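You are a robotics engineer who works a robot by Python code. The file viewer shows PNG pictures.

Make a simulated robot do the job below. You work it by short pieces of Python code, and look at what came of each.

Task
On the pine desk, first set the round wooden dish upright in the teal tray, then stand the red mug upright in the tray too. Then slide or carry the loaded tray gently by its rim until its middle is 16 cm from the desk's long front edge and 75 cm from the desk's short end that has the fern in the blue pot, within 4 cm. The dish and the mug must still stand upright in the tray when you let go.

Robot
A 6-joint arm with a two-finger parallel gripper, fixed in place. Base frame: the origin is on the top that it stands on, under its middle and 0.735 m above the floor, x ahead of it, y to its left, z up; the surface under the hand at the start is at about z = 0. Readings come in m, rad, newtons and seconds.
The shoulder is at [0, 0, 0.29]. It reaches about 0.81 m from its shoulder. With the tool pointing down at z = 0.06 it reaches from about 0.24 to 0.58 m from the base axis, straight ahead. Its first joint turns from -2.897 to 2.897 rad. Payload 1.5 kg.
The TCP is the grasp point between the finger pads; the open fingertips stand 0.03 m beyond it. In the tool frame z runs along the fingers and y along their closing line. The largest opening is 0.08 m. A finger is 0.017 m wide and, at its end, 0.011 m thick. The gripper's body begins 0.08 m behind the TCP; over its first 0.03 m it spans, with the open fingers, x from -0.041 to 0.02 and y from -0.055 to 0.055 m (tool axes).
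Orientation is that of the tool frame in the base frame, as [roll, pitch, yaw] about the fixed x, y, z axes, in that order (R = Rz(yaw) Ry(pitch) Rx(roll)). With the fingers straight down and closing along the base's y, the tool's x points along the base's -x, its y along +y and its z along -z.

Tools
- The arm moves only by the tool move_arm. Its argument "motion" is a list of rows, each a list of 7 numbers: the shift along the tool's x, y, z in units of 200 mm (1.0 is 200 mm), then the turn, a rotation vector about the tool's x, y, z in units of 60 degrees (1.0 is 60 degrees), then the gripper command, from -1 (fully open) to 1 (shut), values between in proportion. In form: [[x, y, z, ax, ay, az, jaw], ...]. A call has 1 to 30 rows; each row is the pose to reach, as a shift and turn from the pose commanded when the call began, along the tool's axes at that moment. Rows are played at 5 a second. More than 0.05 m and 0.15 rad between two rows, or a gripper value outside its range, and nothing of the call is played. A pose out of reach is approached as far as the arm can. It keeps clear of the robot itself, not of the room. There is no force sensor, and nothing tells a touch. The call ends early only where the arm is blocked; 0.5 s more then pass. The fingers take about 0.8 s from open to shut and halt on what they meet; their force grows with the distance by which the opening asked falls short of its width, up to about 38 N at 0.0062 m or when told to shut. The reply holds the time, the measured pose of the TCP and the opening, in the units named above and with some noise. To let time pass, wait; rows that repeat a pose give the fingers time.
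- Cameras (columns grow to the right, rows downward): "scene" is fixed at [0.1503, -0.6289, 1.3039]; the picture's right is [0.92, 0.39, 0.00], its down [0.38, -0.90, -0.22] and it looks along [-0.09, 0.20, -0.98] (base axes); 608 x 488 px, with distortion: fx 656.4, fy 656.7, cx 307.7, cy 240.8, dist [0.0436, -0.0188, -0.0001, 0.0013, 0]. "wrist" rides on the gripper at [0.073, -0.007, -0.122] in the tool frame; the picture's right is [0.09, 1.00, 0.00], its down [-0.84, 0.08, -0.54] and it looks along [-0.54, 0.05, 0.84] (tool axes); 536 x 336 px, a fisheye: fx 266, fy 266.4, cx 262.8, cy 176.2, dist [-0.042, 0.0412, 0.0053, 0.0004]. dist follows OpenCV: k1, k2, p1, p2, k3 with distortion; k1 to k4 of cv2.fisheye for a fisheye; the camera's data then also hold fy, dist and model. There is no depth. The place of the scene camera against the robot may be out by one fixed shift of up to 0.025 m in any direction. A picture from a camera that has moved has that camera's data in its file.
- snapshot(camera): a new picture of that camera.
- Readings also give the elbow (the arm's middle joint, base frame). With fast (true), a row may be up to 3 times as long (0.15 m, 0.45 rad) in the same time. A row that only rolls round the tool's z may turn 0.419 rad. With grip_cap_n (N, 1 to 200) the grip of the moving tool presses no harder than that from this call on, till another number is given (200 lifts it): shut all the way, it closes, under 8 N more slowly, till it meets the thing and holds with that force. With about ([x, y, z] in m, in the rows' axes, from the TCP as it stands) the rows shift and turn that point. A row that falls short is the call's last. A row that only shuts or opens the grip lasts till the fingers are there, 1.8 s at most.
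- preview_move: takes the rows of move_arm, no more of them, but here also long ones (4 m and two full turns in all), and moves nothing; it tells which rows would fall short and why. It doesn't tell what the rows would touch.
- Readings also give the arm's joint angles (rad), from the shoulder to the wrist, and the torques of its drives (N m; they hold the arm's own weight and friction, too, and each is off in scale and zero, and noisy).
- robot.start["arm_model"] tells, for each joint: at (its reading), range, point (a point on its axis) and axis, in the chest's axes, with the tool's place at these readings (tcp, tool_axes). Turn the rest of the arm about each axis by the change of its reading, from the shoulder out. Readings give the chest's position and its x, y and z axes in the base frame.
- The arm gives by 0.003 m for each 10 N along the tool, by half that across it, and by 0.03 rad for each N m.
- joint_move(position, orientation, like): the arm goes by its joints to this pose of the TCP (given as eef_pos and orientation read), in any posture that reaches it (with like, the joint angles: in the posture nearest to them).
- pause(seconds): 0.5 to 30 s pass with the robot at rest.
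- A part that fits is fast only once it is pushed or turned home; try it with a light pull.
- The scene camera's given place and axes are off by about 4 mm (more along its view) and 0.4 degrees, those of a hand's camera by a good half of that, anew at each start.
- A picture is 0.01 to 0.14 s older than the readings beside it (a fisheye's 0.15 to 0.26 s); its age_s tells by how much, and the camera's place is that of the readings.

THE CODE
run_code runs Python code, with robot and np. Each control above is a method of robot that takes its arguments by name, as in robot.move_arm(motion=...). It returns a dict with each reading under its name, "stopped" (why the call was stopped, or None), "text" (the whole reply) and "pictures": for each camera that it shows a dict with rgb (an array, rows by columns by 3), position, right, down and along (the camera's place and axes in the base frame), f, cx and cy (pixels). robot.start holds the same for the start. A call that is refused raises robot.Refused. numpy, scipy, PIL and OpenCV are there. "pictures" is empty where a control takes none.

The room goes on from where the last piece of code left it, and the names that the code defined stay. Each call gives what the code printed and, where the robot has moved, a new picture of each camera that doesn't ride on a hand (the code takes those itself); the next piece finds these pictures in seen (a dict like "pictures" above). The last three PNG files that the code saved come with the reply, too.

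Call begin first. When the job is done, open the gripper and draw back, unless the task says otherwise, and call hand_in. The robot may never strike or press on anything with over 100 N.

Request:
begin()

```text
The code runs in /workdir/runs/start0.
time: 0.0
eef_pos: [-0.1221, -0.3657, 0.3376]
orientation: [-3.14, -0.001, 3.141]
width: 0.0803
joint angles: [1.895, 0.253, 0.0, 1.459, -0.525, 1.717, -2.419]
joint torques: [0.03, -9.15, -0.11, -6.02, 0.01, 0.01, -0.01]
elbow: [-0.0323, -0.0989, 0.5733]
chest position: [0.0001, -0.0003, 0.2915]
chest axes: [[1.0, 0.0, 0.0], [0.0, 1.0, 0.0], [0.0, 0.0, 1.0]]
at 0 s; pictures: scene
```

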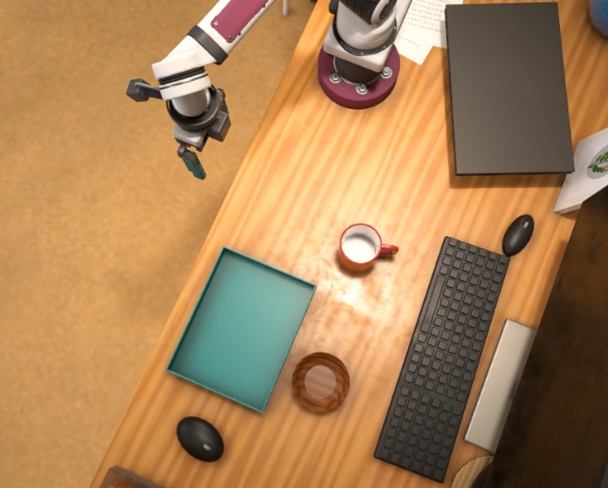

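```python
import pprint
s=robot.start
for k,v in s.items():
    if k!='pictures': print(k, v)
for k,v in s['pictures'].items():
    print(k,{a:(b if a!='rgb' else b.shape) for a,b in v.items()})
from PIL import Image
r=robot.snapshot(camera='wrist')
w=r['pictures']['wrist']
print({a:(b if a!='rgb' else b.shape) for a,b in w.items()})
Image.fromarray(w['rgb']).resize((1072,672),Image.LANCZOS).save('w.png')
Image.fromarray(s['pictures']['scene']['rgb']).resize((1216,976),Image.LANCZOS).save('s.png')
```

```text
stopped None
text time: 0.0
eef_pos: [-0.1221, -0.3657, 0.3376]
orientation: [-3.14, -0.001, 3.141]
width: 0.0803
joint angles: [1.895, 0.253, 0.0, 1.459, -0.525, 1.717, -2.419]
joint torques: [0.03, -9.15, -0.11, -6.02, 0.01, 0.01, -0.01]
elbow: [-0.0323, -0.0989, 0.5733]
chest position: [0.0001, -0.0003, 0.2915]
chest axes: [[1.0, 0.0, 0.0], [0.0, 1.0, 0.0], [0.0, 0.0, 1.0]]
time 0.0
eef_pos [-0.1221, -0.3657, 0.3376]
orientation [-3.14, -0.001, 3.141]
width 0.0803
joint angles [1.895, 0.253, 0.0, 1.459, -0.525, 1.717, -2.419]
joint torques [0.03, -9.15, -0.11, -6.02, 0.01, 0.01, -0.01]
elbow [-0.0323, -0.0989, 0.5733]
chest position [0.0001, -0.0003, 0.2915]
chest axes [[1.0, 0.0, 0.0], [0.0, 1.0, 0.0], [0.0, 0.0, 1.0]]
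arm_model {'at': [1.89455, 0.25342, 0.0, 1.45892, -0.52447, 1.71653, -2.4192], 'range': [[-2.86234, 2.86234], [-1.46608, 2.05949], [0.0, 0.0], [0.03491, 2.56563], [-2.86234, 2.86234], [-2.86234, 2.86234], [-3.00197, 3.00197]], 'point': [[0.0, 0.0, -0.1], [0.0, 0.0, 0.0], [-0.0072, -0.0214, 0.0872], [-0.0332, -0.0989, 0.2829], [-0.0628, -0.187, 0.3], [-0.1227, -0.3657, 0.2731], [-0.1227, -0.3657, 0.2031]], 'axis': [[0.0, 0.0, -1.0], [0.948, -0.3182, 0.0], [0.0, 0.0, 0.0], [0.948, -0.3182, 0.0], [-0.315, -0.9385, -0.1411], [0.5725, -0.6499, -0.4999], [0.0002, -0.0002, -1.0]], 'slides': [False, False, False, False, False, False, False], 'tcp': [-0.1227, -0.3657, 0.0481], 'tool_axes': [[-1.0, 0.0002, -0.0002], [0.0002, 1.0, -0.0002], [0.0002, -0.0002, -1.0]]}
scene {'position': array([ 0.1503, -0.6289,  1.3039]), 'right': array([0.9209, 0.3897, 0.    ]), 'down': array([ 0.3802, -0.8984, -0.2199]), 'along': array([-0.0857,  0.2025, -0.9755]), 'f': 656.4, 'cx': 307.7, 'cy': 240.8, 'fy': 656.7, 'dist': array([ 0.0436, -0.0188, -0.0001,  0.0013,  0.    ]), 'model': 'radial', 'age_s': 0.044, 'rgb': (488, 608, 3)}
wrist {'position': array([-0.1952, -0.3732,  0.4588]), 'right': array([-9.340e-02,  9.957e-01,  3.000e-04]), 'down': array([0.8359, 0.0782, 0.5434]), 'along': array([ 0.5409,  0.051 , -0.8396]), 'f': 266.0, 'cx': 262.8, 'cy': 176.2, 'fy': 266.4, 'dist': array([-0.042 ,  0.0412,  0.0053,  0.0004]), 'model': 'fisheye', 'age_s': 0.228, 'rgb': (336, 536, 3)}
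{'position': array([-0.1952, -0.3732,  0.4588]), 'right': array([-9.340e-02,  9.957e-01,  3.000e-04]), 'down': array([0.8359, 0.0782, 0.5434]), 'along': array([ 0.5409,  0.051 , -0.8396]), 'f': 266.0, 'cx': 262.8, 'cy': 176.2, 'fy': 266.4, 'dist': array([-0.042 ,  0.0412,  0.0053,  0.0004]), 'model': 'fisheye', 'age_s': 0.228, 'rgb': (336, 536, 3)}
at 0 s; pictures: w.png, s.png
```

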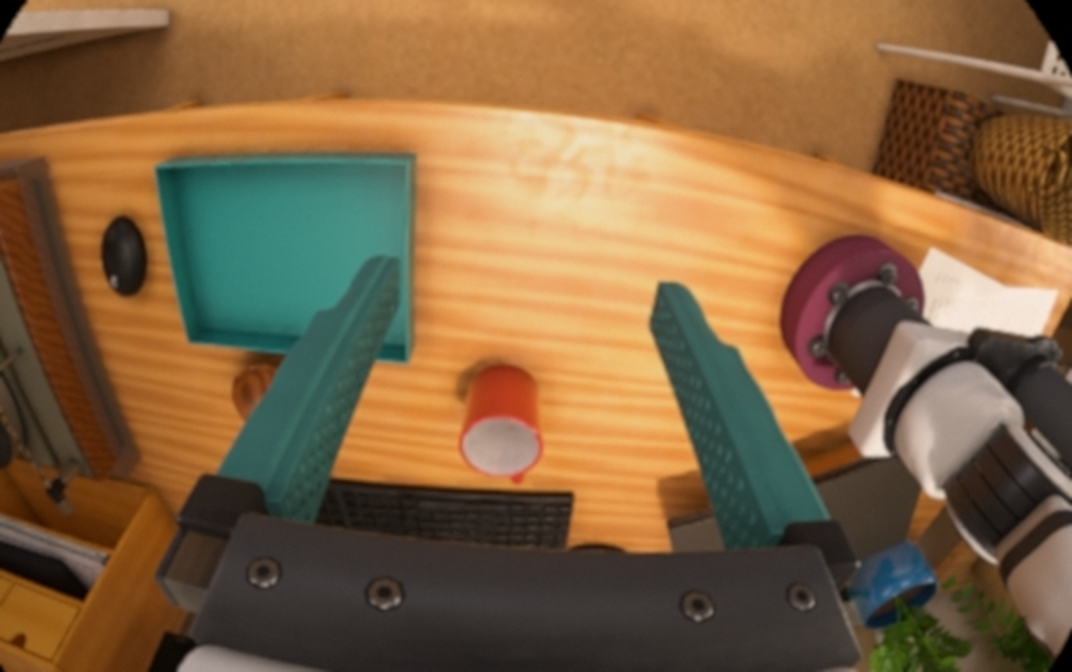

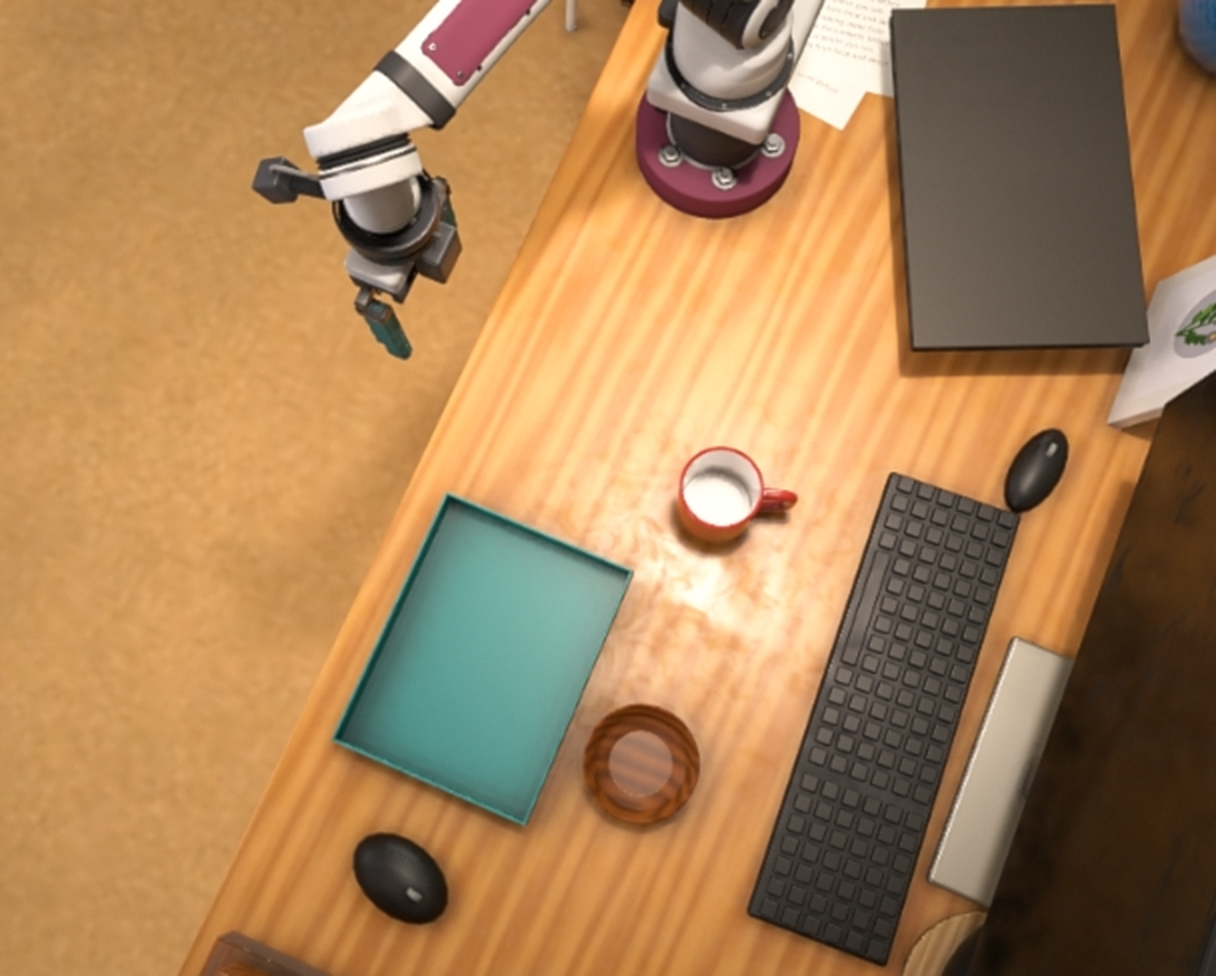

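```python
import cv2
from scipy.spatial.transform import Rotation as Rot
def Kof(p): return np.array([[p['f'],0,p['cx']],[0,p['fy'],p['cy']],[0,0,1.]])
def Rcam(p): return np.stack([p['right'],p['down'],p['along']],1)
def rays(p,uv):
    uv=np.array(uv,float).reshape(-1,1,2)
    if p['model']=='fisheye':
        m=np.stack([(uv[:,0,0]-p['cx'])/p['f'],(uv[:,0,1]-p['cy'])/p['fy']],1)
        td=np.linalg.norm(m,axis=1); k=p['dist']; th=td.copy()
        for _ in range(30):
            f=th*(1+k[0]*th**2+k[1]*th**4+k[2]*th**6+k[3]*th**8)-td
            df=1+3*k[0]*th**2+5*k[1]*th**4+7*k[2]*th**6+9*k[3]*th**8
            th-=f/df
        d=np.c_[m/np.maximum(td,1e-9)[:,None]*np.sin(th)[:,None],np.cos(th)]
    else:
        n=cv2.undistortPoints(uv,Kof(p),np.array(p['dist'])).reshape(-1,2)
        d=np.c_[n,np.ones(len(n))]
    d=d@Rcam(p).T
    return d/np.linalg.norm(d,axis=1)[:,None]
def onz(p,uv,z=0.):
    d=rays(p,uv); o=np.array(p['position'])
    return o+d*((z-o[2])/d[:,2])[:,None]
def proj(p,P):
    P=np.array(P,float).reshape(-1,3); c=(P-p['position'])@Rcam(p)
    if p['model']=='fisheye':
        r=np.hypot(c[:,0],c[:,1]); th=np.arctan2(r,c[:,2]); k=p['dist']
        td=th*(1+k[0]*th**2+k[1]*th**4+k[2]*th**6+k[3]*th**8)
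        return np.c_[p['cx']+p['f']*td*c[:,0]/r,p['cy']+p['fy']*td*c[:,1]/r]
    return cv2.projectPoints(c,np.zeros(3),np.zeros(3),Kof(p),np.array(p['dist']))[0].reshape(-1,2)
def tri(obs):
    A=np.zeros((3,3));b=np.zeros(3)
    for p,uv in obs:
        d=rays(p,[uv])[0];M=np.eye(3)-np.outer(d,d);A+=M;b+=M@p['position']
    X=np.linalg.solve(A,b)
    return X,[np.round(proj(p,X)[0]-uv,1) for p,uv in obs]
def ortho(p,x0,x1,y0,y1,z=0.,res=0.001,fn=None,grid=0.05):
    # image: right = -y, up = +x
    ys=np.arange(y1,y0,-res); xs=np.arange(x1,x0,-res)
    Y,X=np.meshgrid(ys,xs)
    uv=proj(p,np.c_[X.ravel(),Y.ravel(),np.full(X.size,z)]).astype(np.float32)
    im=cv2.remap(p['rgb'],uv[:,0].reshape(X.shape),uv[:,1].reshape(X.shape),cv2.INTER_CUBIC)
    if fn:
        o=im.copy()
        for gx in np.arange(np.ceil(x0/grid)*grid,x1,grid):
            r=int(round((x1-gx)/res)); cv2.line(o,(0,r),(o.shape[1],r),(0,0,255),1); cv2.putText(o,'%.2f'%gx,(2,r-2),0,0.4,(255,255,255),1)
        for gy in np.arange(np.ceil(y0/grid)*grid,y1,grid):
            c=int(round((y1-gy)/res)); cv2.line(o,(c,0),(c,o.shape[0]),(0,0,255),1); cv2.putText(o,'%.2f'%gy,(c+2,12),0,0.4,(255,255,255),1)
        o=cv2.addWeighted(o,0.55,im,0.45,0)
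        Image.fromarray(o).save(fn)
    return im
def save(p,fn,k=2,box=None):
    im=Image.fromarray(p['rgb'])
    if box: im=im.crop(box)
    im.resize((im.width*k,im.height*k),Image.LANCZOS).save(fn)
S0=s['pictures']['scene']; W0=w
h=lambda a:(np.array(a,float)+0.5)/2-1+0.5
print('edge',onz(S0,h([[632,5],[520,260],[400,510],[290,740],[180,972]])))
print('edge w',onz(W0,h([[10,133],[200,106],[400,99],[600,115],[800,155],[1000,220]])))
print('tray',onz(S0,h([[447,494],[633,571],[525,825],[334,741]]),0.03))
print('tray w',onz(W0,h([[414,155],[409,360],[188,340],[157,165]]),0.03))
print('mug',onz(S0,h([[721,487]]),0.08),'dish',onz(S0,h([[641,762]]),0.03))
print('base',onz(S0,h([[718,135]]),0.02))
ortho(S0,-0.2,0.6,-0.95,0.3,0,0.001,'o.png')
```

```text
edge [[-0.15815647  0.14487099  0.        ]
 [-0.151417   -0.17622106  0.        ]
 [-0.15433015 -0.47010077  0.        ]
 [-0.15596611 -0.71821365  0.        ]
 [-0.15634252 -0.94742504  0.        ]]
edge w [[-1.46972985e-01 -9.72504662e-01  0.00000000e+00]
 [-1.47896064e-01 -6.79020770e-01  5.55111512e-17]
 [-1.46343708e-01 -4.76629016e-01  0.00000000e+00]
 [-1.45196110e-01 -3.05197569e-01  0.00000000e+00]
 [-1.44361656e-01 -1.09191765e-01  0.00000000e+00]
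 [-1.41659287e-01  2.03599777e-01  0.00000000e+00]]
tray [[-0.1112719  -0.44092796  0.03      ]
 [ 0.08857921 -0.44010611  0.03      ]
 [ 0.08814805 -0.70086286  0.03      ]
 [-0.11009781 -0.70087502  0.03      ]]
tray w [[-0.10232094 -0.45656263  0.03      ]
 [ 0.10010815 -0.46139159  0.03      ]
 [ 0.09904996 -0.72198408  0.03      ]
 [-0.0982912  -0.71743297  0.03      ]]
mug [[ 0.13701175 -0.34016249  0.08      ]] dish [[ 0.16610932 -0.60544256  0.03      ]]
base [[-0.00997326  0.02771344  0.02      ]]
at 0 s; pictures: o.png
```

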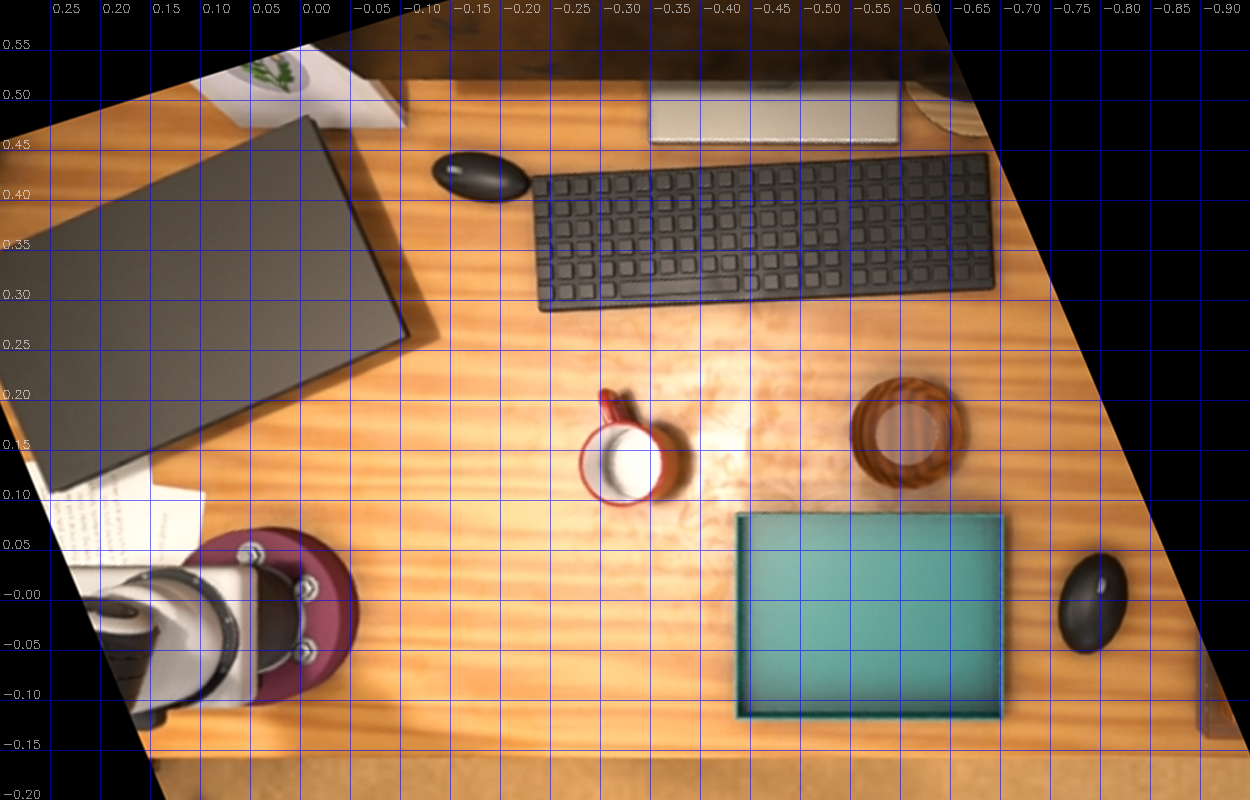

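```python
def Rof(o): return Rot.from_euler('xyz',o).as_matrix()
def Rdown(yaw,tilt=0.,side=0.):
    # yaw: direction of tool x ; tilt: about tool y ; side: about tool x (degrees)
    return (Rot.from_euler('z',yaw,degrees=True)*Rot.from_euler('x',180,degrees=True)*Rot.from_euler('y',tilt,degrees=True)*Rot.from_euler('x',side,degrees=True)).as_matrix()
class St: pass
st=St(); st.p=np.array(s['eef_pos']); st.R=Rof(s['orientation']); st.g=-1.; st.last=s
def rows_to(P,R,g=None,step=0.03,rstep=0.12,smooth=True,n=None):
    g=st.g if g is None else g
    d=st.R.T@(np.array(P)-st.p); rv=Rot.from_matrix(st.R.T@R).as_rotvec()
    k=1.5 if smooth else 1
    if n is None: n=int(max(1,np.ceil(k*np.linalg.norm(d)/step),np.ceil(k*np.linalg.norm(rv)/rstep)))
    t=np.arange(1,n+1)/n
    if smooth: t=3*t**2-2*t**3
    return t,d,rv,g
def show(r):
    print('t',r['time'],'pos',r['eef_pos'],'ori',r['orientation'],'w',r['width'],'stop',r['stopped']); print('   q',r['joint angles'],'tau',r['joint torques'])
def goto(P,R=None,g=None,step=0.04,rstep=0.13,quiet=False,**kw):
    R=st.R if R is None else R
    t,d,rv,g=rows_to(P,R,g,step,rstep)
    p0,R0=st.p.copy(),st.R.copy()
    for i in range(0,len(t),30):
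        rows=[]
        for a in t[i:i+30]:
            Pa=p0+R0@(a*d); Ra=R0@Rot.from_rotvec(a*rv).as_matrix()
            rows.append([*map(float,st.R.T@(Pa-st.p)/0.2),*map(float,Rot.from_matrix(st.R.T@Ra).as_rotvec()/(np.pi/3)),float(g)])
        r=robot.move_arm(motion=rows,**kw)
        st.p,st.R,st.g,st.last=Pa,Ra,g,r
        e=np.linalg.norm(np.array(r['eef_pos'])-Pa); er=Rot.from_matrix(Ra.T@Rof(r['orientation'])).magnitude()
        if r['stopped'] or e>0.01 or er>0.06:
            print('!! deviation',e,er,r['text']); st.p=np.array(r['eef_pos']); st.R=Rof(r['orientation']); return r
    if not quiet: show(r)
    return r
def prev(*poses):
    rows=[[*map(float,st.R.T@(np.array(P)-st.p)/0.2),*map(float,Rot.from_matrix(st.R.T@R).as_rotvec()/(np.pi/3)),st.g] for P,R in poses]
    r=robot.preview_move(motion=rows); print(r['text']); return r
def grip(g,n=5,**kw):
    r=robot.move_arm(motion=[[0,0,0,0,0,0,float(g)]]*n,**kw); st.g=g; st.last=r; show(r); return r
def wshot(fn=None,k=2):
    robot.pause(seconds=0.5)
    p=robot.snapshot(camera='wrist')['pictures']['wrist']
    if fn: save(p,fn,k)
    return p
def sshot(): return robot.snapshot(camera='scene')['pictures']['scene']
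prev(([0.1,-0.36,0.42],Rdown(180)),([0.25,-0.25,0.42],Rdown(200)),([0.33,-0.1,0.42],Rdown(240)),([0.33,0.0,0.42],Rdown(265)))
goto([0.05,-0.36,0.40],Rdown(190,-20))
W1=wshot('w1.png')
```

```text
every row is in reach
t 1.8 pos [0.0492, -0.3597, 0.4021] ori [3.137, 0.351, -2.965] w 0.0803 stop None
   q [1.641, 0.223, 0.0, 1.321, -0.361, 2.073, -2.496] tau [0.18, -8.16, -0.15, -5.37, 0.43, 0.21, -0.04]
at 2 s; pictures: scene, w1.png
```

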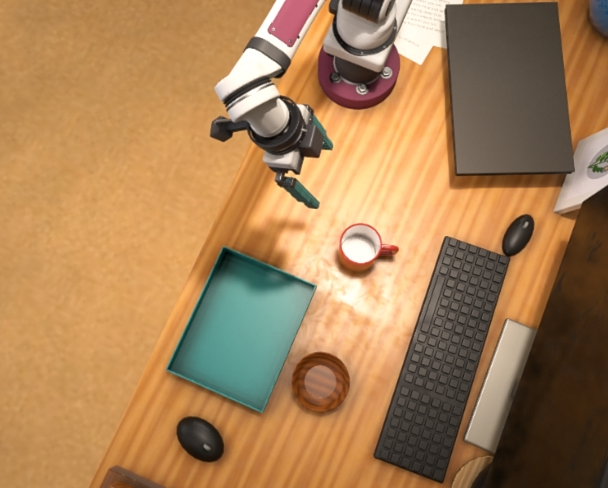

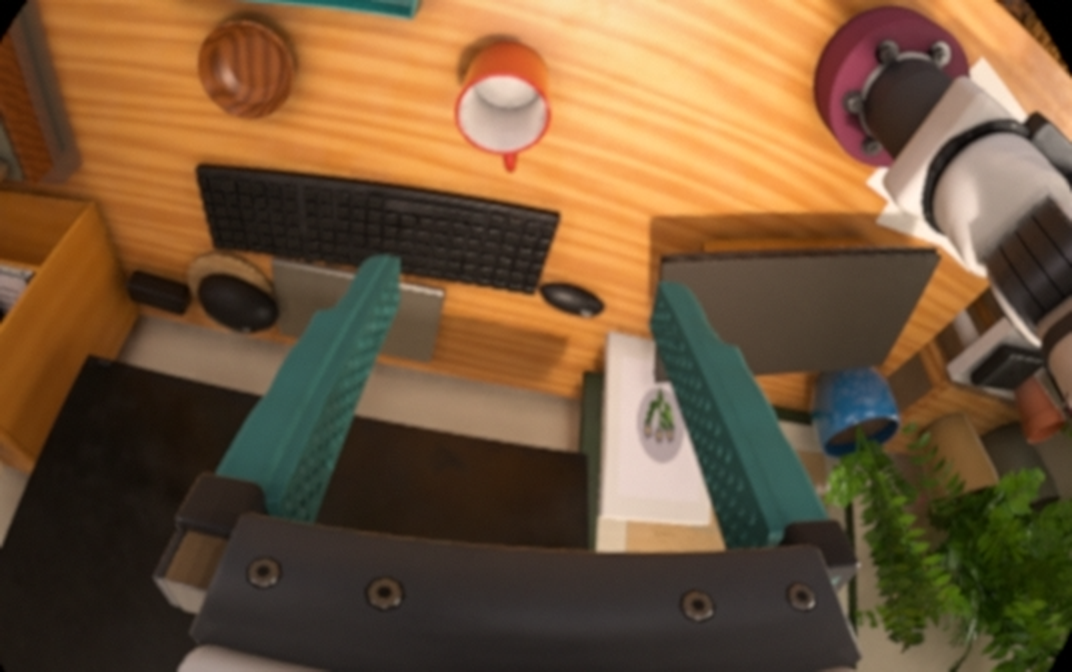

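```python
goto([0.25,-0.22,0.42],Rdown(245,-5))
W2=wshot('w2.png')
```

```text
t 5.2 pos [0.2505, -0.2203, 0.4221] ori [-3.14, 0.091, -2.011] w 0.0803 stop None
   q [0.78, 0.112, 0.0, 1.349, -0.639, 2.114, -2.627] tau [-0.17, -7.43, -0.06, -5.9, 0.04, 0.12, -0.06]
at 6 s; pictures: scene, w2.png
```

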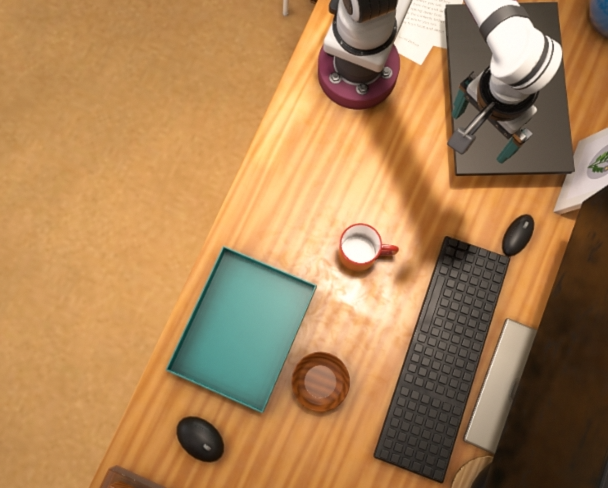

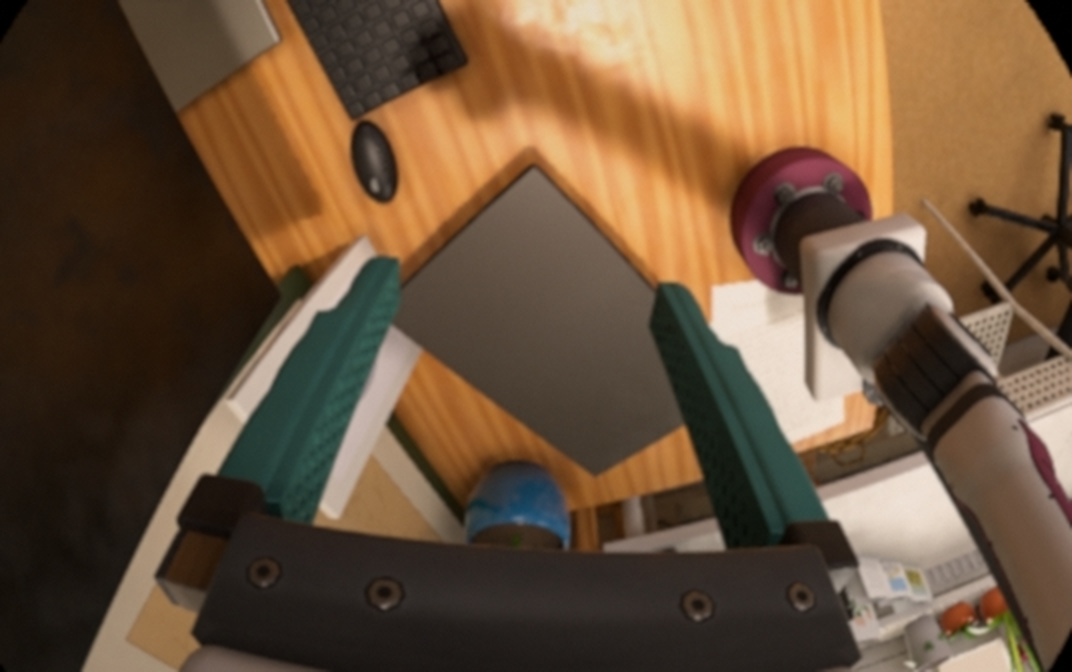

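```python
print(onz(W2,h([[580,508],[640,495],[700,481],[810,451],[870,428]])))
print('front',onz(W2,h([[881,5],[889,100],[893,200]])))
goto([0.30,0.05,0.42],Rdown(275,5))
W3=wshot('w3.png')
ortho(W3,-0.25,0.65,-0.3,0.7,0,0.001,'o.png')
```

```text
[[ 0.39661532  0.44399866  0.        ]
 [ 0.29039247  0.44605425  0.        ]
 [ 0.18488075  0.44984808  0.        ]
 [-0.01792923  0.45664894  0.        ]
 [-0.13767474  0.44796997  0.        ]]
front [[-0.14420799 -0.21944838  0.        ]
 [-0.14220189 -0.11025043  0.        ]
 [-0.14319489  0.01947592  0.        ]]
t 8.3 pos [0.299, 0.0494, 0.4207] ori [3.141, -0.086, -1.488] w 0.0803 stop None
   q [-0.23, -0.005, 0.0, 1.487, -0.78, 2.059, -2.126] tau [0.37, -5.66, -0.12, -6.29, -0.01, 0.03, -0.06]
at 9 s; pictures: scene, w3.png, o.png
```

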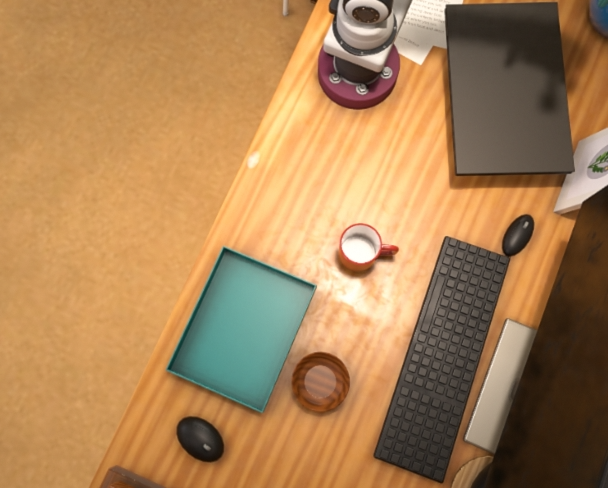

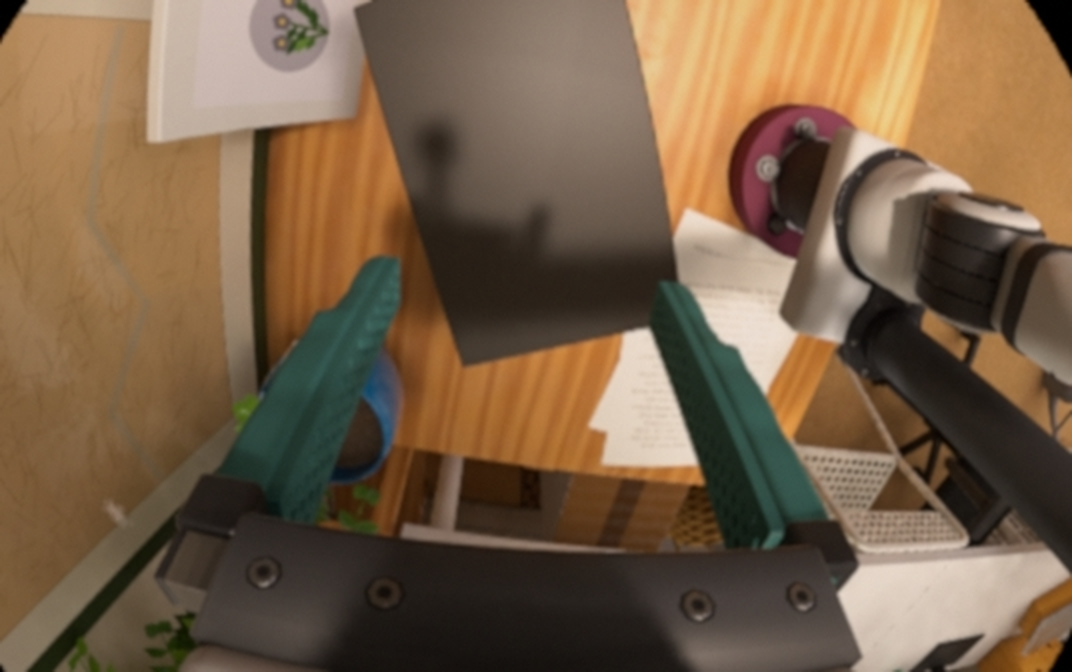

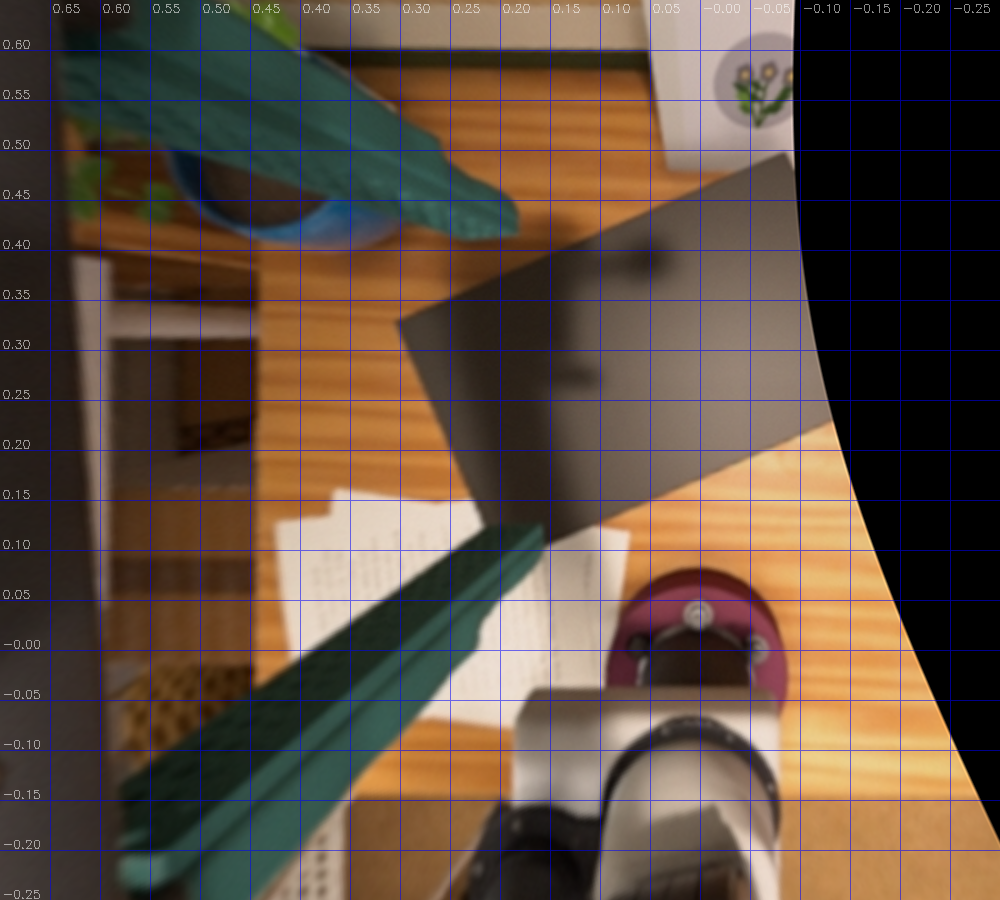

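```python
print(onz(W3,h([[420,449],[500,461],[600,475],[690,484]])))
goto([0.25,-0.22,0.42],Rdown(245,0),quiet=True)
goto([0.16,-0.48,0.25],Rdown(180,0))
W4=wshot('w4.png')
goto([0.16,-0.58,0.16],Rdown(180,0))
W5=wshot('w5.png')
```

```text
[[ 0.37142501  0.44092875  0.        ]
 [ 0.26351852  0.44102168  0.        ]
 [ 0.12456189  0.44412467  0.        ]
 [-0.01292264  0.44516879  0.        ]]
t 14.4 pos [0.1592, -0.4795, 0.2505] ori [3.137, 0.004, 3.141] w 0.0803 stop None
   q [1.253, 0.745, 0.0, 0.984, -0.511, 1.7, -1.772] tau [-0.01, -13.93, -0.04, -5.64, 0.08, -0.07, 0.04]
!! deviation 0.042343594556910336 0.007992851014091095 time: 16.3
eef_pos: [0.1587, -0.548, 0.1877]
orientation: [3.137, 0.006, -3.139]
width: 0.0803
joint angles: [1.292, 1.239, 0.0, 0.246, -0.677, 2.039, -1.976]
joint torques: [-0.1, -15.69, -0.14, -6.15, -0.03, 0.04, -0.05]
elbow: [0.0818, -0.2815, 0.3598]
out of reach, approached as far as the arm can: row 4 (row 4: the arm is stretched; short by 0.008 m and 0.0 rad)
joints allow a turn about the tool's z of: [5.061, -1.047]
chest position: [0.0001, -0.0003, 0.2915]
chest axes: [[1.0, 0.0, 0.0], [0.0, 1.0, 0.0], [0.0, 0.0, 1.0]]
at 17 s; pictures: scene, w4.png, w5.png
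```

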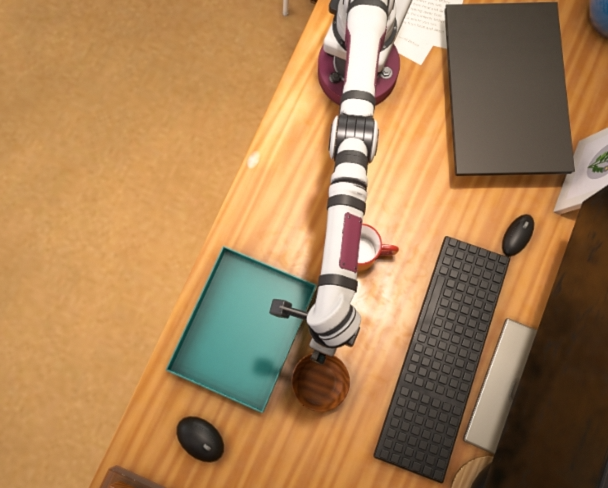

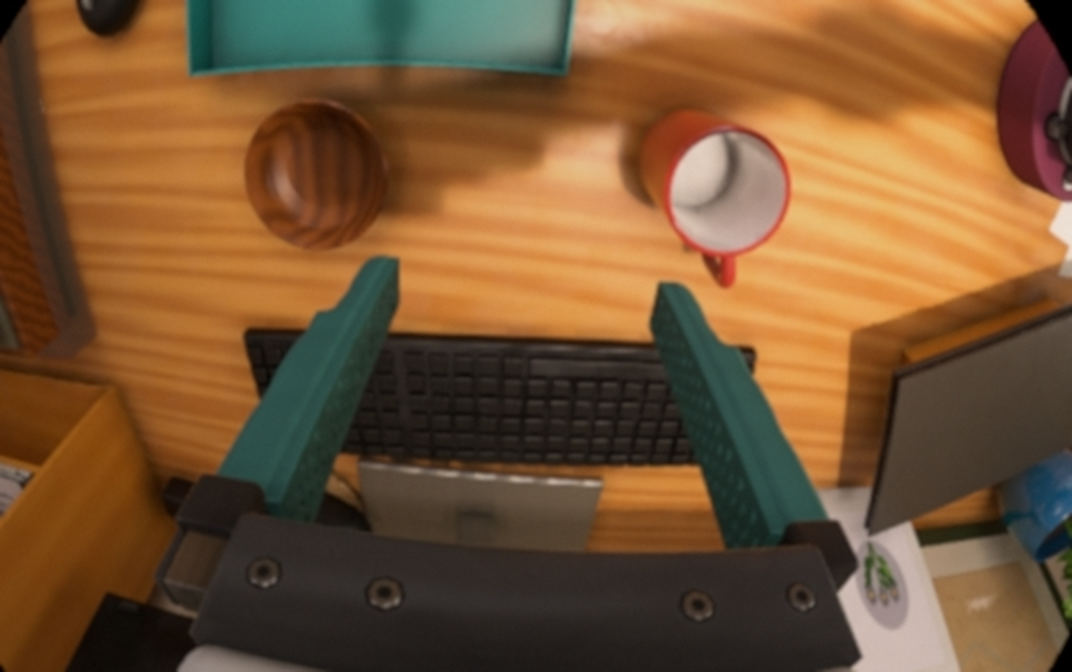

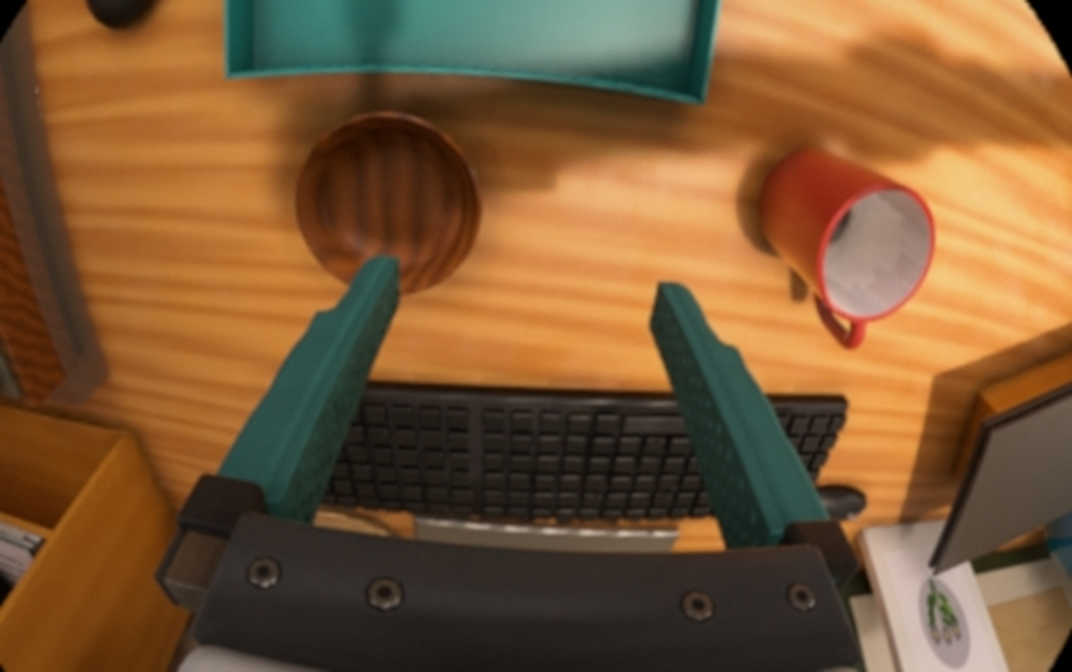

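```python
goto([0.14,-0.50,0.20],Rdown(170,0),quiet=True)
goto([0.12,-0.53,0.14],Rdown(110,-10))
W6=wshot('w6.png')
goto([0.03,-0.53,0.12],Rdown(150,-15))
W7=wshot('w7.png')
```

```text
t 20.9 pos [0.1203, -0.5307, 0.1414] ori [-3.136, 0.182, 1.916] w 0.0803 stop None
   q [1.354, 0.836, 0.0, 1.227, -0.26, 1.051, -0.424] tau [-0.17, -14.44, -0.29, -5.52, 0.11, -0.15, 0.03]
t 23.5 pos [0.0303, -0.5289, 0.1215] ori [-3.137, 0.264, 2.615] w 0.0803 stop None
   q [1.611, 0.857, 0.0, 1.281, 0.016, 1.045, -1.538] tau [-0.22, -13.73, -0.17, -5.9, 0.22, -0.01, -0.01]
at 24 s; pictures: scene, w6.png, w7.png
```

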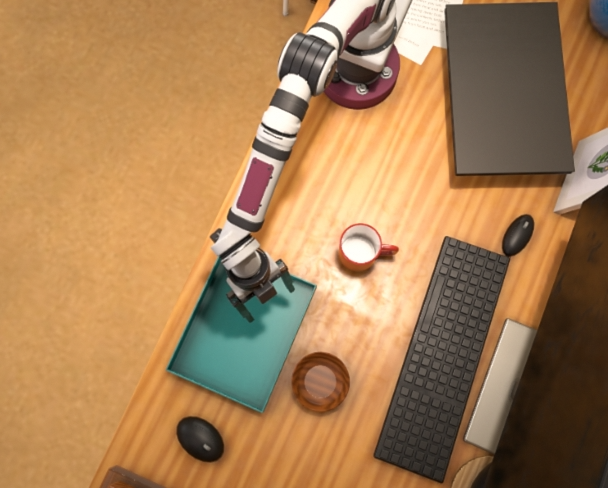

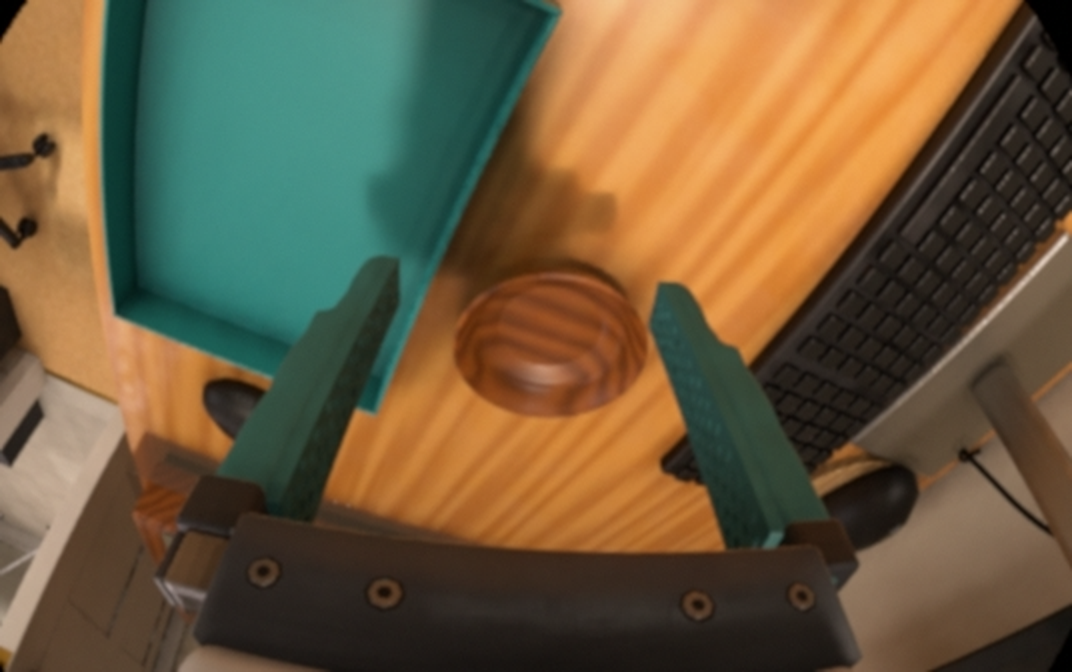

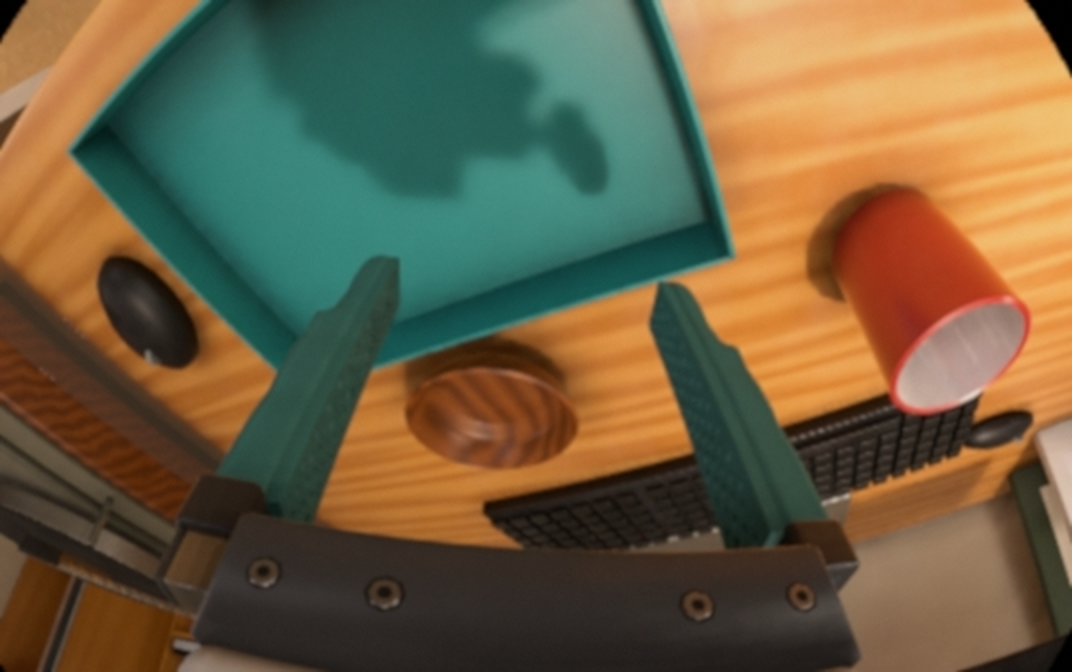

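```python
from scipy.optimize import least_squares
def fitcirc(obs,x0):
    def res(x):
        out=[]
        for p,uv in obs:
            Q=onz(p,uv,x[2]); out+=list(np.hypot(Q[:,0]-x[0],Q[:,1]-x[1])-x[3])
        return np.array(out)
    r=least_squares(res,x0); print(np.round(r.x,4),'rms',np.round(np.sqrt(np.mean(r.fun**2)),4)); return r.x
dobs=[(W4,h([[245,172],[315,100],[388,178],[320,249],[265,122],[368,226],[266,224]])),
(W5,h([[296,200],[388,112],[482,205],[325,138],[455,140],[455,268],[322,265]])),
(W6,h([[454,345],[550,272],[648,345],[552,417],[480,394],[620,396],[485,292]])),
(W7,h([[406,412],[490,367],[578,422],[500,468],[440,453],[555,455]]))]
dish=fitcirc(dobs,[0.17,-0.62,0.03,0.055])
mobs=[(W4,h([[666,190],[728,126],[791,188],[728,256]])),(W5,h([[819,262],[885,186],[935,240],[865,321]])),(W7,h([[891,392],[925,414],[1030,322],[1000,296],[935,326],[995,381]])),(W1,h([[456,113],[503,74],[551,115],[503,155]]))]
mug=fitcirc(mobs,[0.15,-0.36,0.08,0.04])
print('corner +x+y',tri([(W4,h([568,74])),(W5,h([705,102])),(W6,h([561,10])),(W7,h([734,258])),(W0,h([409,361]))]))
print('corner +x-y',tri([(W4,h([190,75])),(W5,h([227,78])),(W6,h([377,413])),(W0,h([188,341]))]))
print('corner -x-y',tri([(W6,h([115,316])),(W7,h([70,152])),(W0,h([157,165]))]))
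print('inner floor corner',tri([(W4,h([547,67])),(W7,h([706,222]))]),tri([(W6,h([137,288])),(W7,h([108,124]))]))
print('handle',tri([(W4,h([727,285])),(W5,h([852,347])),(W1,h([510,170]))]))
def circ(c,z,r):
    a=np.linspace(0,2*np.pi,60); return np.c_[c[0]+r*np.cos(a),c[1]+r*np.sin(a),np.full(60,z)]
def overlay(p,curves,k=4,box=None):
    im=np.array(Image.fromarray(p['rgb']).resize((p['rgb'].shape[1]*k,p['rgb'].shape[0]*k),Image.LANCZOS))
    for c in curves:
        uv=(proj(p,c)+0.5)*k-0.5
        for u in uv: cv2.circle(im,(int(round(u[0])),int(round(u[1]))),1,(0,255,255),-1)
    if box: im=im[box[1]*k:box[3]*k,box[0]*k:box[2]*k]
    return im
cs=[circ(dish,dish[2],dish[3]),circ(dish,0,0.035)]
a=overlay(W6,cs,6,(215,110,345,220));b=overlay(W7,cs,6,(180,150,310,260))
Image.fromarray(np.hstack([a,b])).save('a.png')
save(S0,'b.png',8,(280,340,365,425))
```

```text
[ 0.1784 -0.6238  0.0321  0.0539] rms 0.0008
[ 0.151  -0.3638  0.0925  0.0393] rms 0.0014
corner +x+y (array([ 0.10106196, -0.46050943,  0.03529207]), [array([-1.2, -0.3]), array([-0.8, -0.4]), array([-0.1, -1.4]), array([ 0.7, -2.2]), array([-0. ,  1.4])])
corner +x-y (array([ 0.10074203, -0.72022094,  0.0311848 ]), [array([-0.9,  0.3]), array([-0.9, -0.8]), array([ 0. , -1.2]), array([0.5, 0.5])])
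corner -x-y (array([-0.09686677, -0.71874765,  0.0324097 ]), [array([ 0.2, -1.3]), array([-0.2, -1.5]), array([-1.1,  1.1])])
inner floor corner (array([ 0.09916655, -0.46947355,  0.00870935]), [array([1.2, 0.1]), array([-1.4,  0.4])]) (array([-0.0938551 , -0.71446711,  0.00662393]), [array([ 0.2, -0.6]), array([-0.6,  0.6])])
handle (array([ 0.21778817, -0.33983139,  0.06935843]), [array([0.2, 0.1]), array([-0.1, -1.1]), array([-0.1,  0.7])])
at 24 s; pictures: a.png, b.png
```

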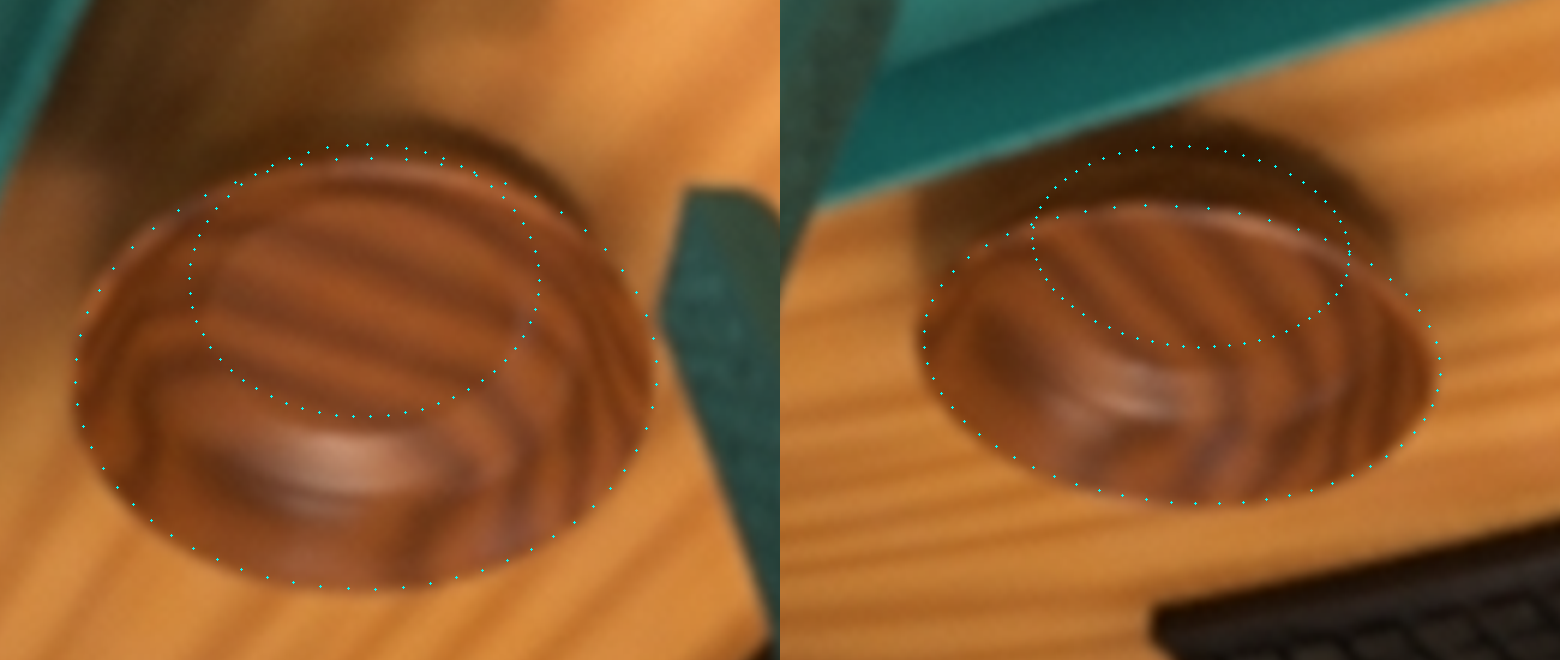

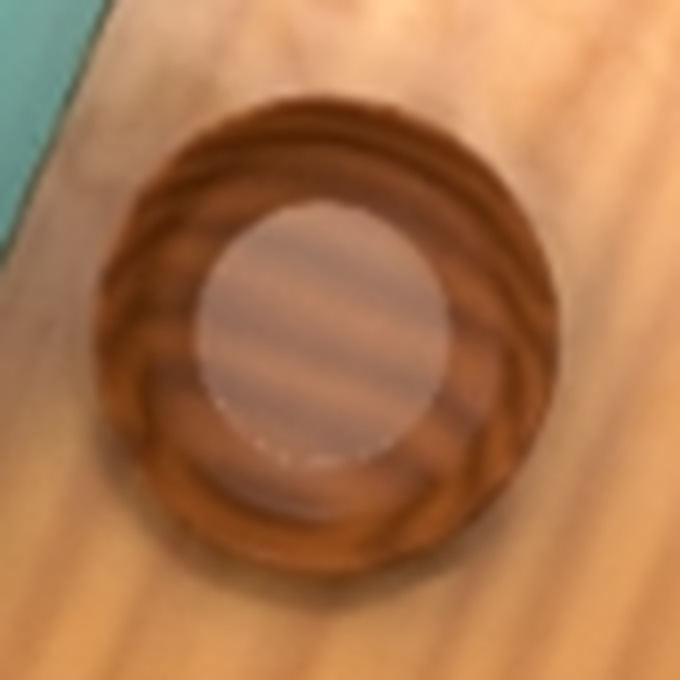

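```python
gw=lambda w:1-2*w/0.08
dc=np.array([0.178,-0.624]); u=np.r_[dc/np.linalg.norm(dc),0]
yawd=np.degrees(np.arctan2(u[1],u[0]))+270; print(yawd)
Rg=Rdown(yawd,0,27); print(Rg)
rim=np.r_[dc,0.031]-u*0.0525
Pg=rim-Rg[:,2]*(0.03-0.017); print(Pg)
prev((Pg-Rg[:,2]*0.08,Rg),(Pg,Rg),(Pg+[0,0,0.08],Rg),([0.025,-0.575,0.125],Rdown(182,0,27)),([0.025,-0.575,0.048],Rdown(182,0,27)))
goto([0.10,-0.53,0.15],Rdown(180,0,15),quiet=True)
goto(Pg-Rg[:,2]*0.05,Rg,g=gw(0.028))
W8=wshot()
Image.fromarray(overlay(W8,[circ(dish,dish[2],dish[3]),np.array([Pg+Rg[:,2]*t for t in np.linspace(-0.03,0.03,13)])],2)).save('a.png')
```

```text
195.9211385867443
[[-0.96164017 -0.24441558  0.12453596]
 [-0.27431402  0.85682767 -0.4365755 ]
 [ 0.         -0.4539905  -0.89100652]]
[ 0.16197955 -0.56783841  0.04258308]
every row is in reach
t 27.5 pos [0.1566, -0.5456, 0.0878] ori [-2.668, -0.008, -2.868] w 0.028 stop None
   q [1.286, 0.853, 0.0, 1.501, -0.129, 0.363, -1.621] tau [0.14, -13.73, -0.13, -5.13, -0.05, -0.37, -0.01]
at 28 s; pictures: scene, a.png
```

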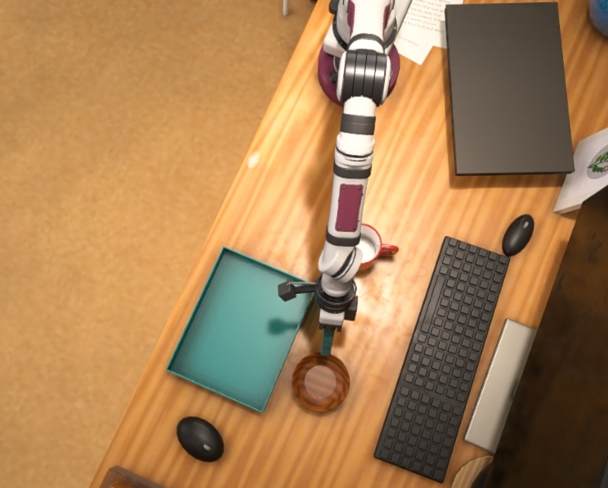

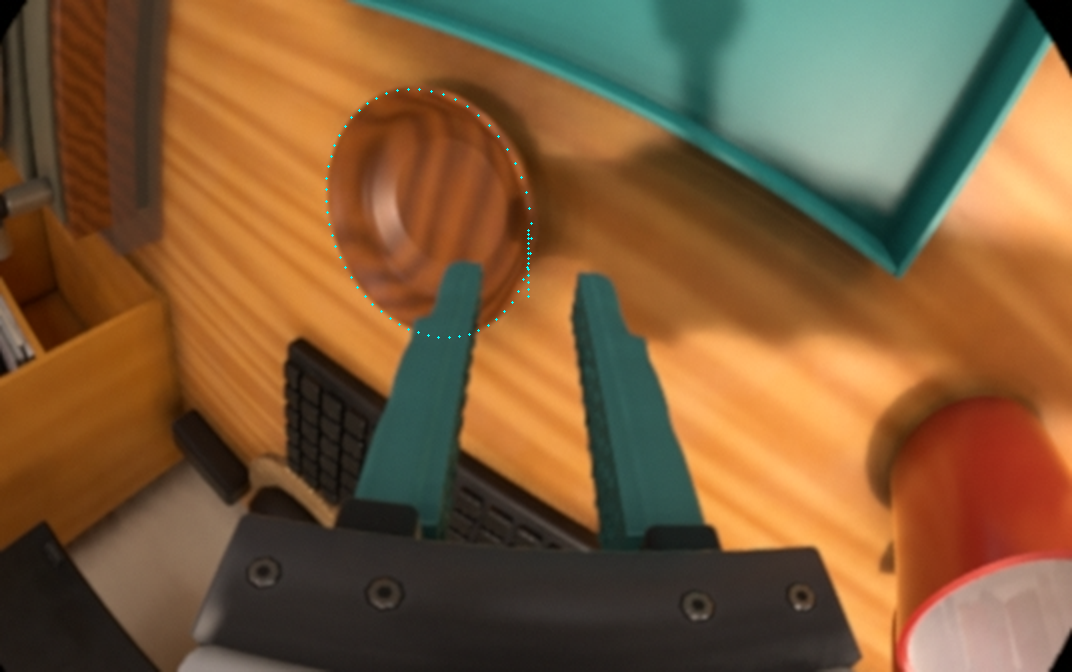

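```python
goto(Pg,Rg,step=0.012)
W9=wshot()
grip(1,7,grip_cap_n=20)
W10=wshot()
cs=[circ(dish,dish[2],dish[3])]
Image.fromarray(np.vstack([overlay(W9,cs,2),overlay(W10,cs,2)])).save('a.png')
```

```text
t 29.6 pos [0.1636, -0.5683, 0.0437] ori [-2.668, -0.007, -2.868] w 0.028 stop None
   q [1.288, 1.016, 0.0, 1.351, -0.122, 0.353, -1.623] tau [0.19, -14.96, -0.18, -5.03, 0.05, -0.36, 0.02]
t 32.9 pos [0.1634, -0.568, 0.0439] ori [-2.669, -0.007, -2.867] w 0.0043 stop None
   q [1.288, 1.014, 0.0, 1.351, -0.122, 0.354, -1.623] tau [0.11, -15.08, 0.0, -5.7, -0.01, -0.43, -0.04]
at 33 s; pictures: scene, a.png
```

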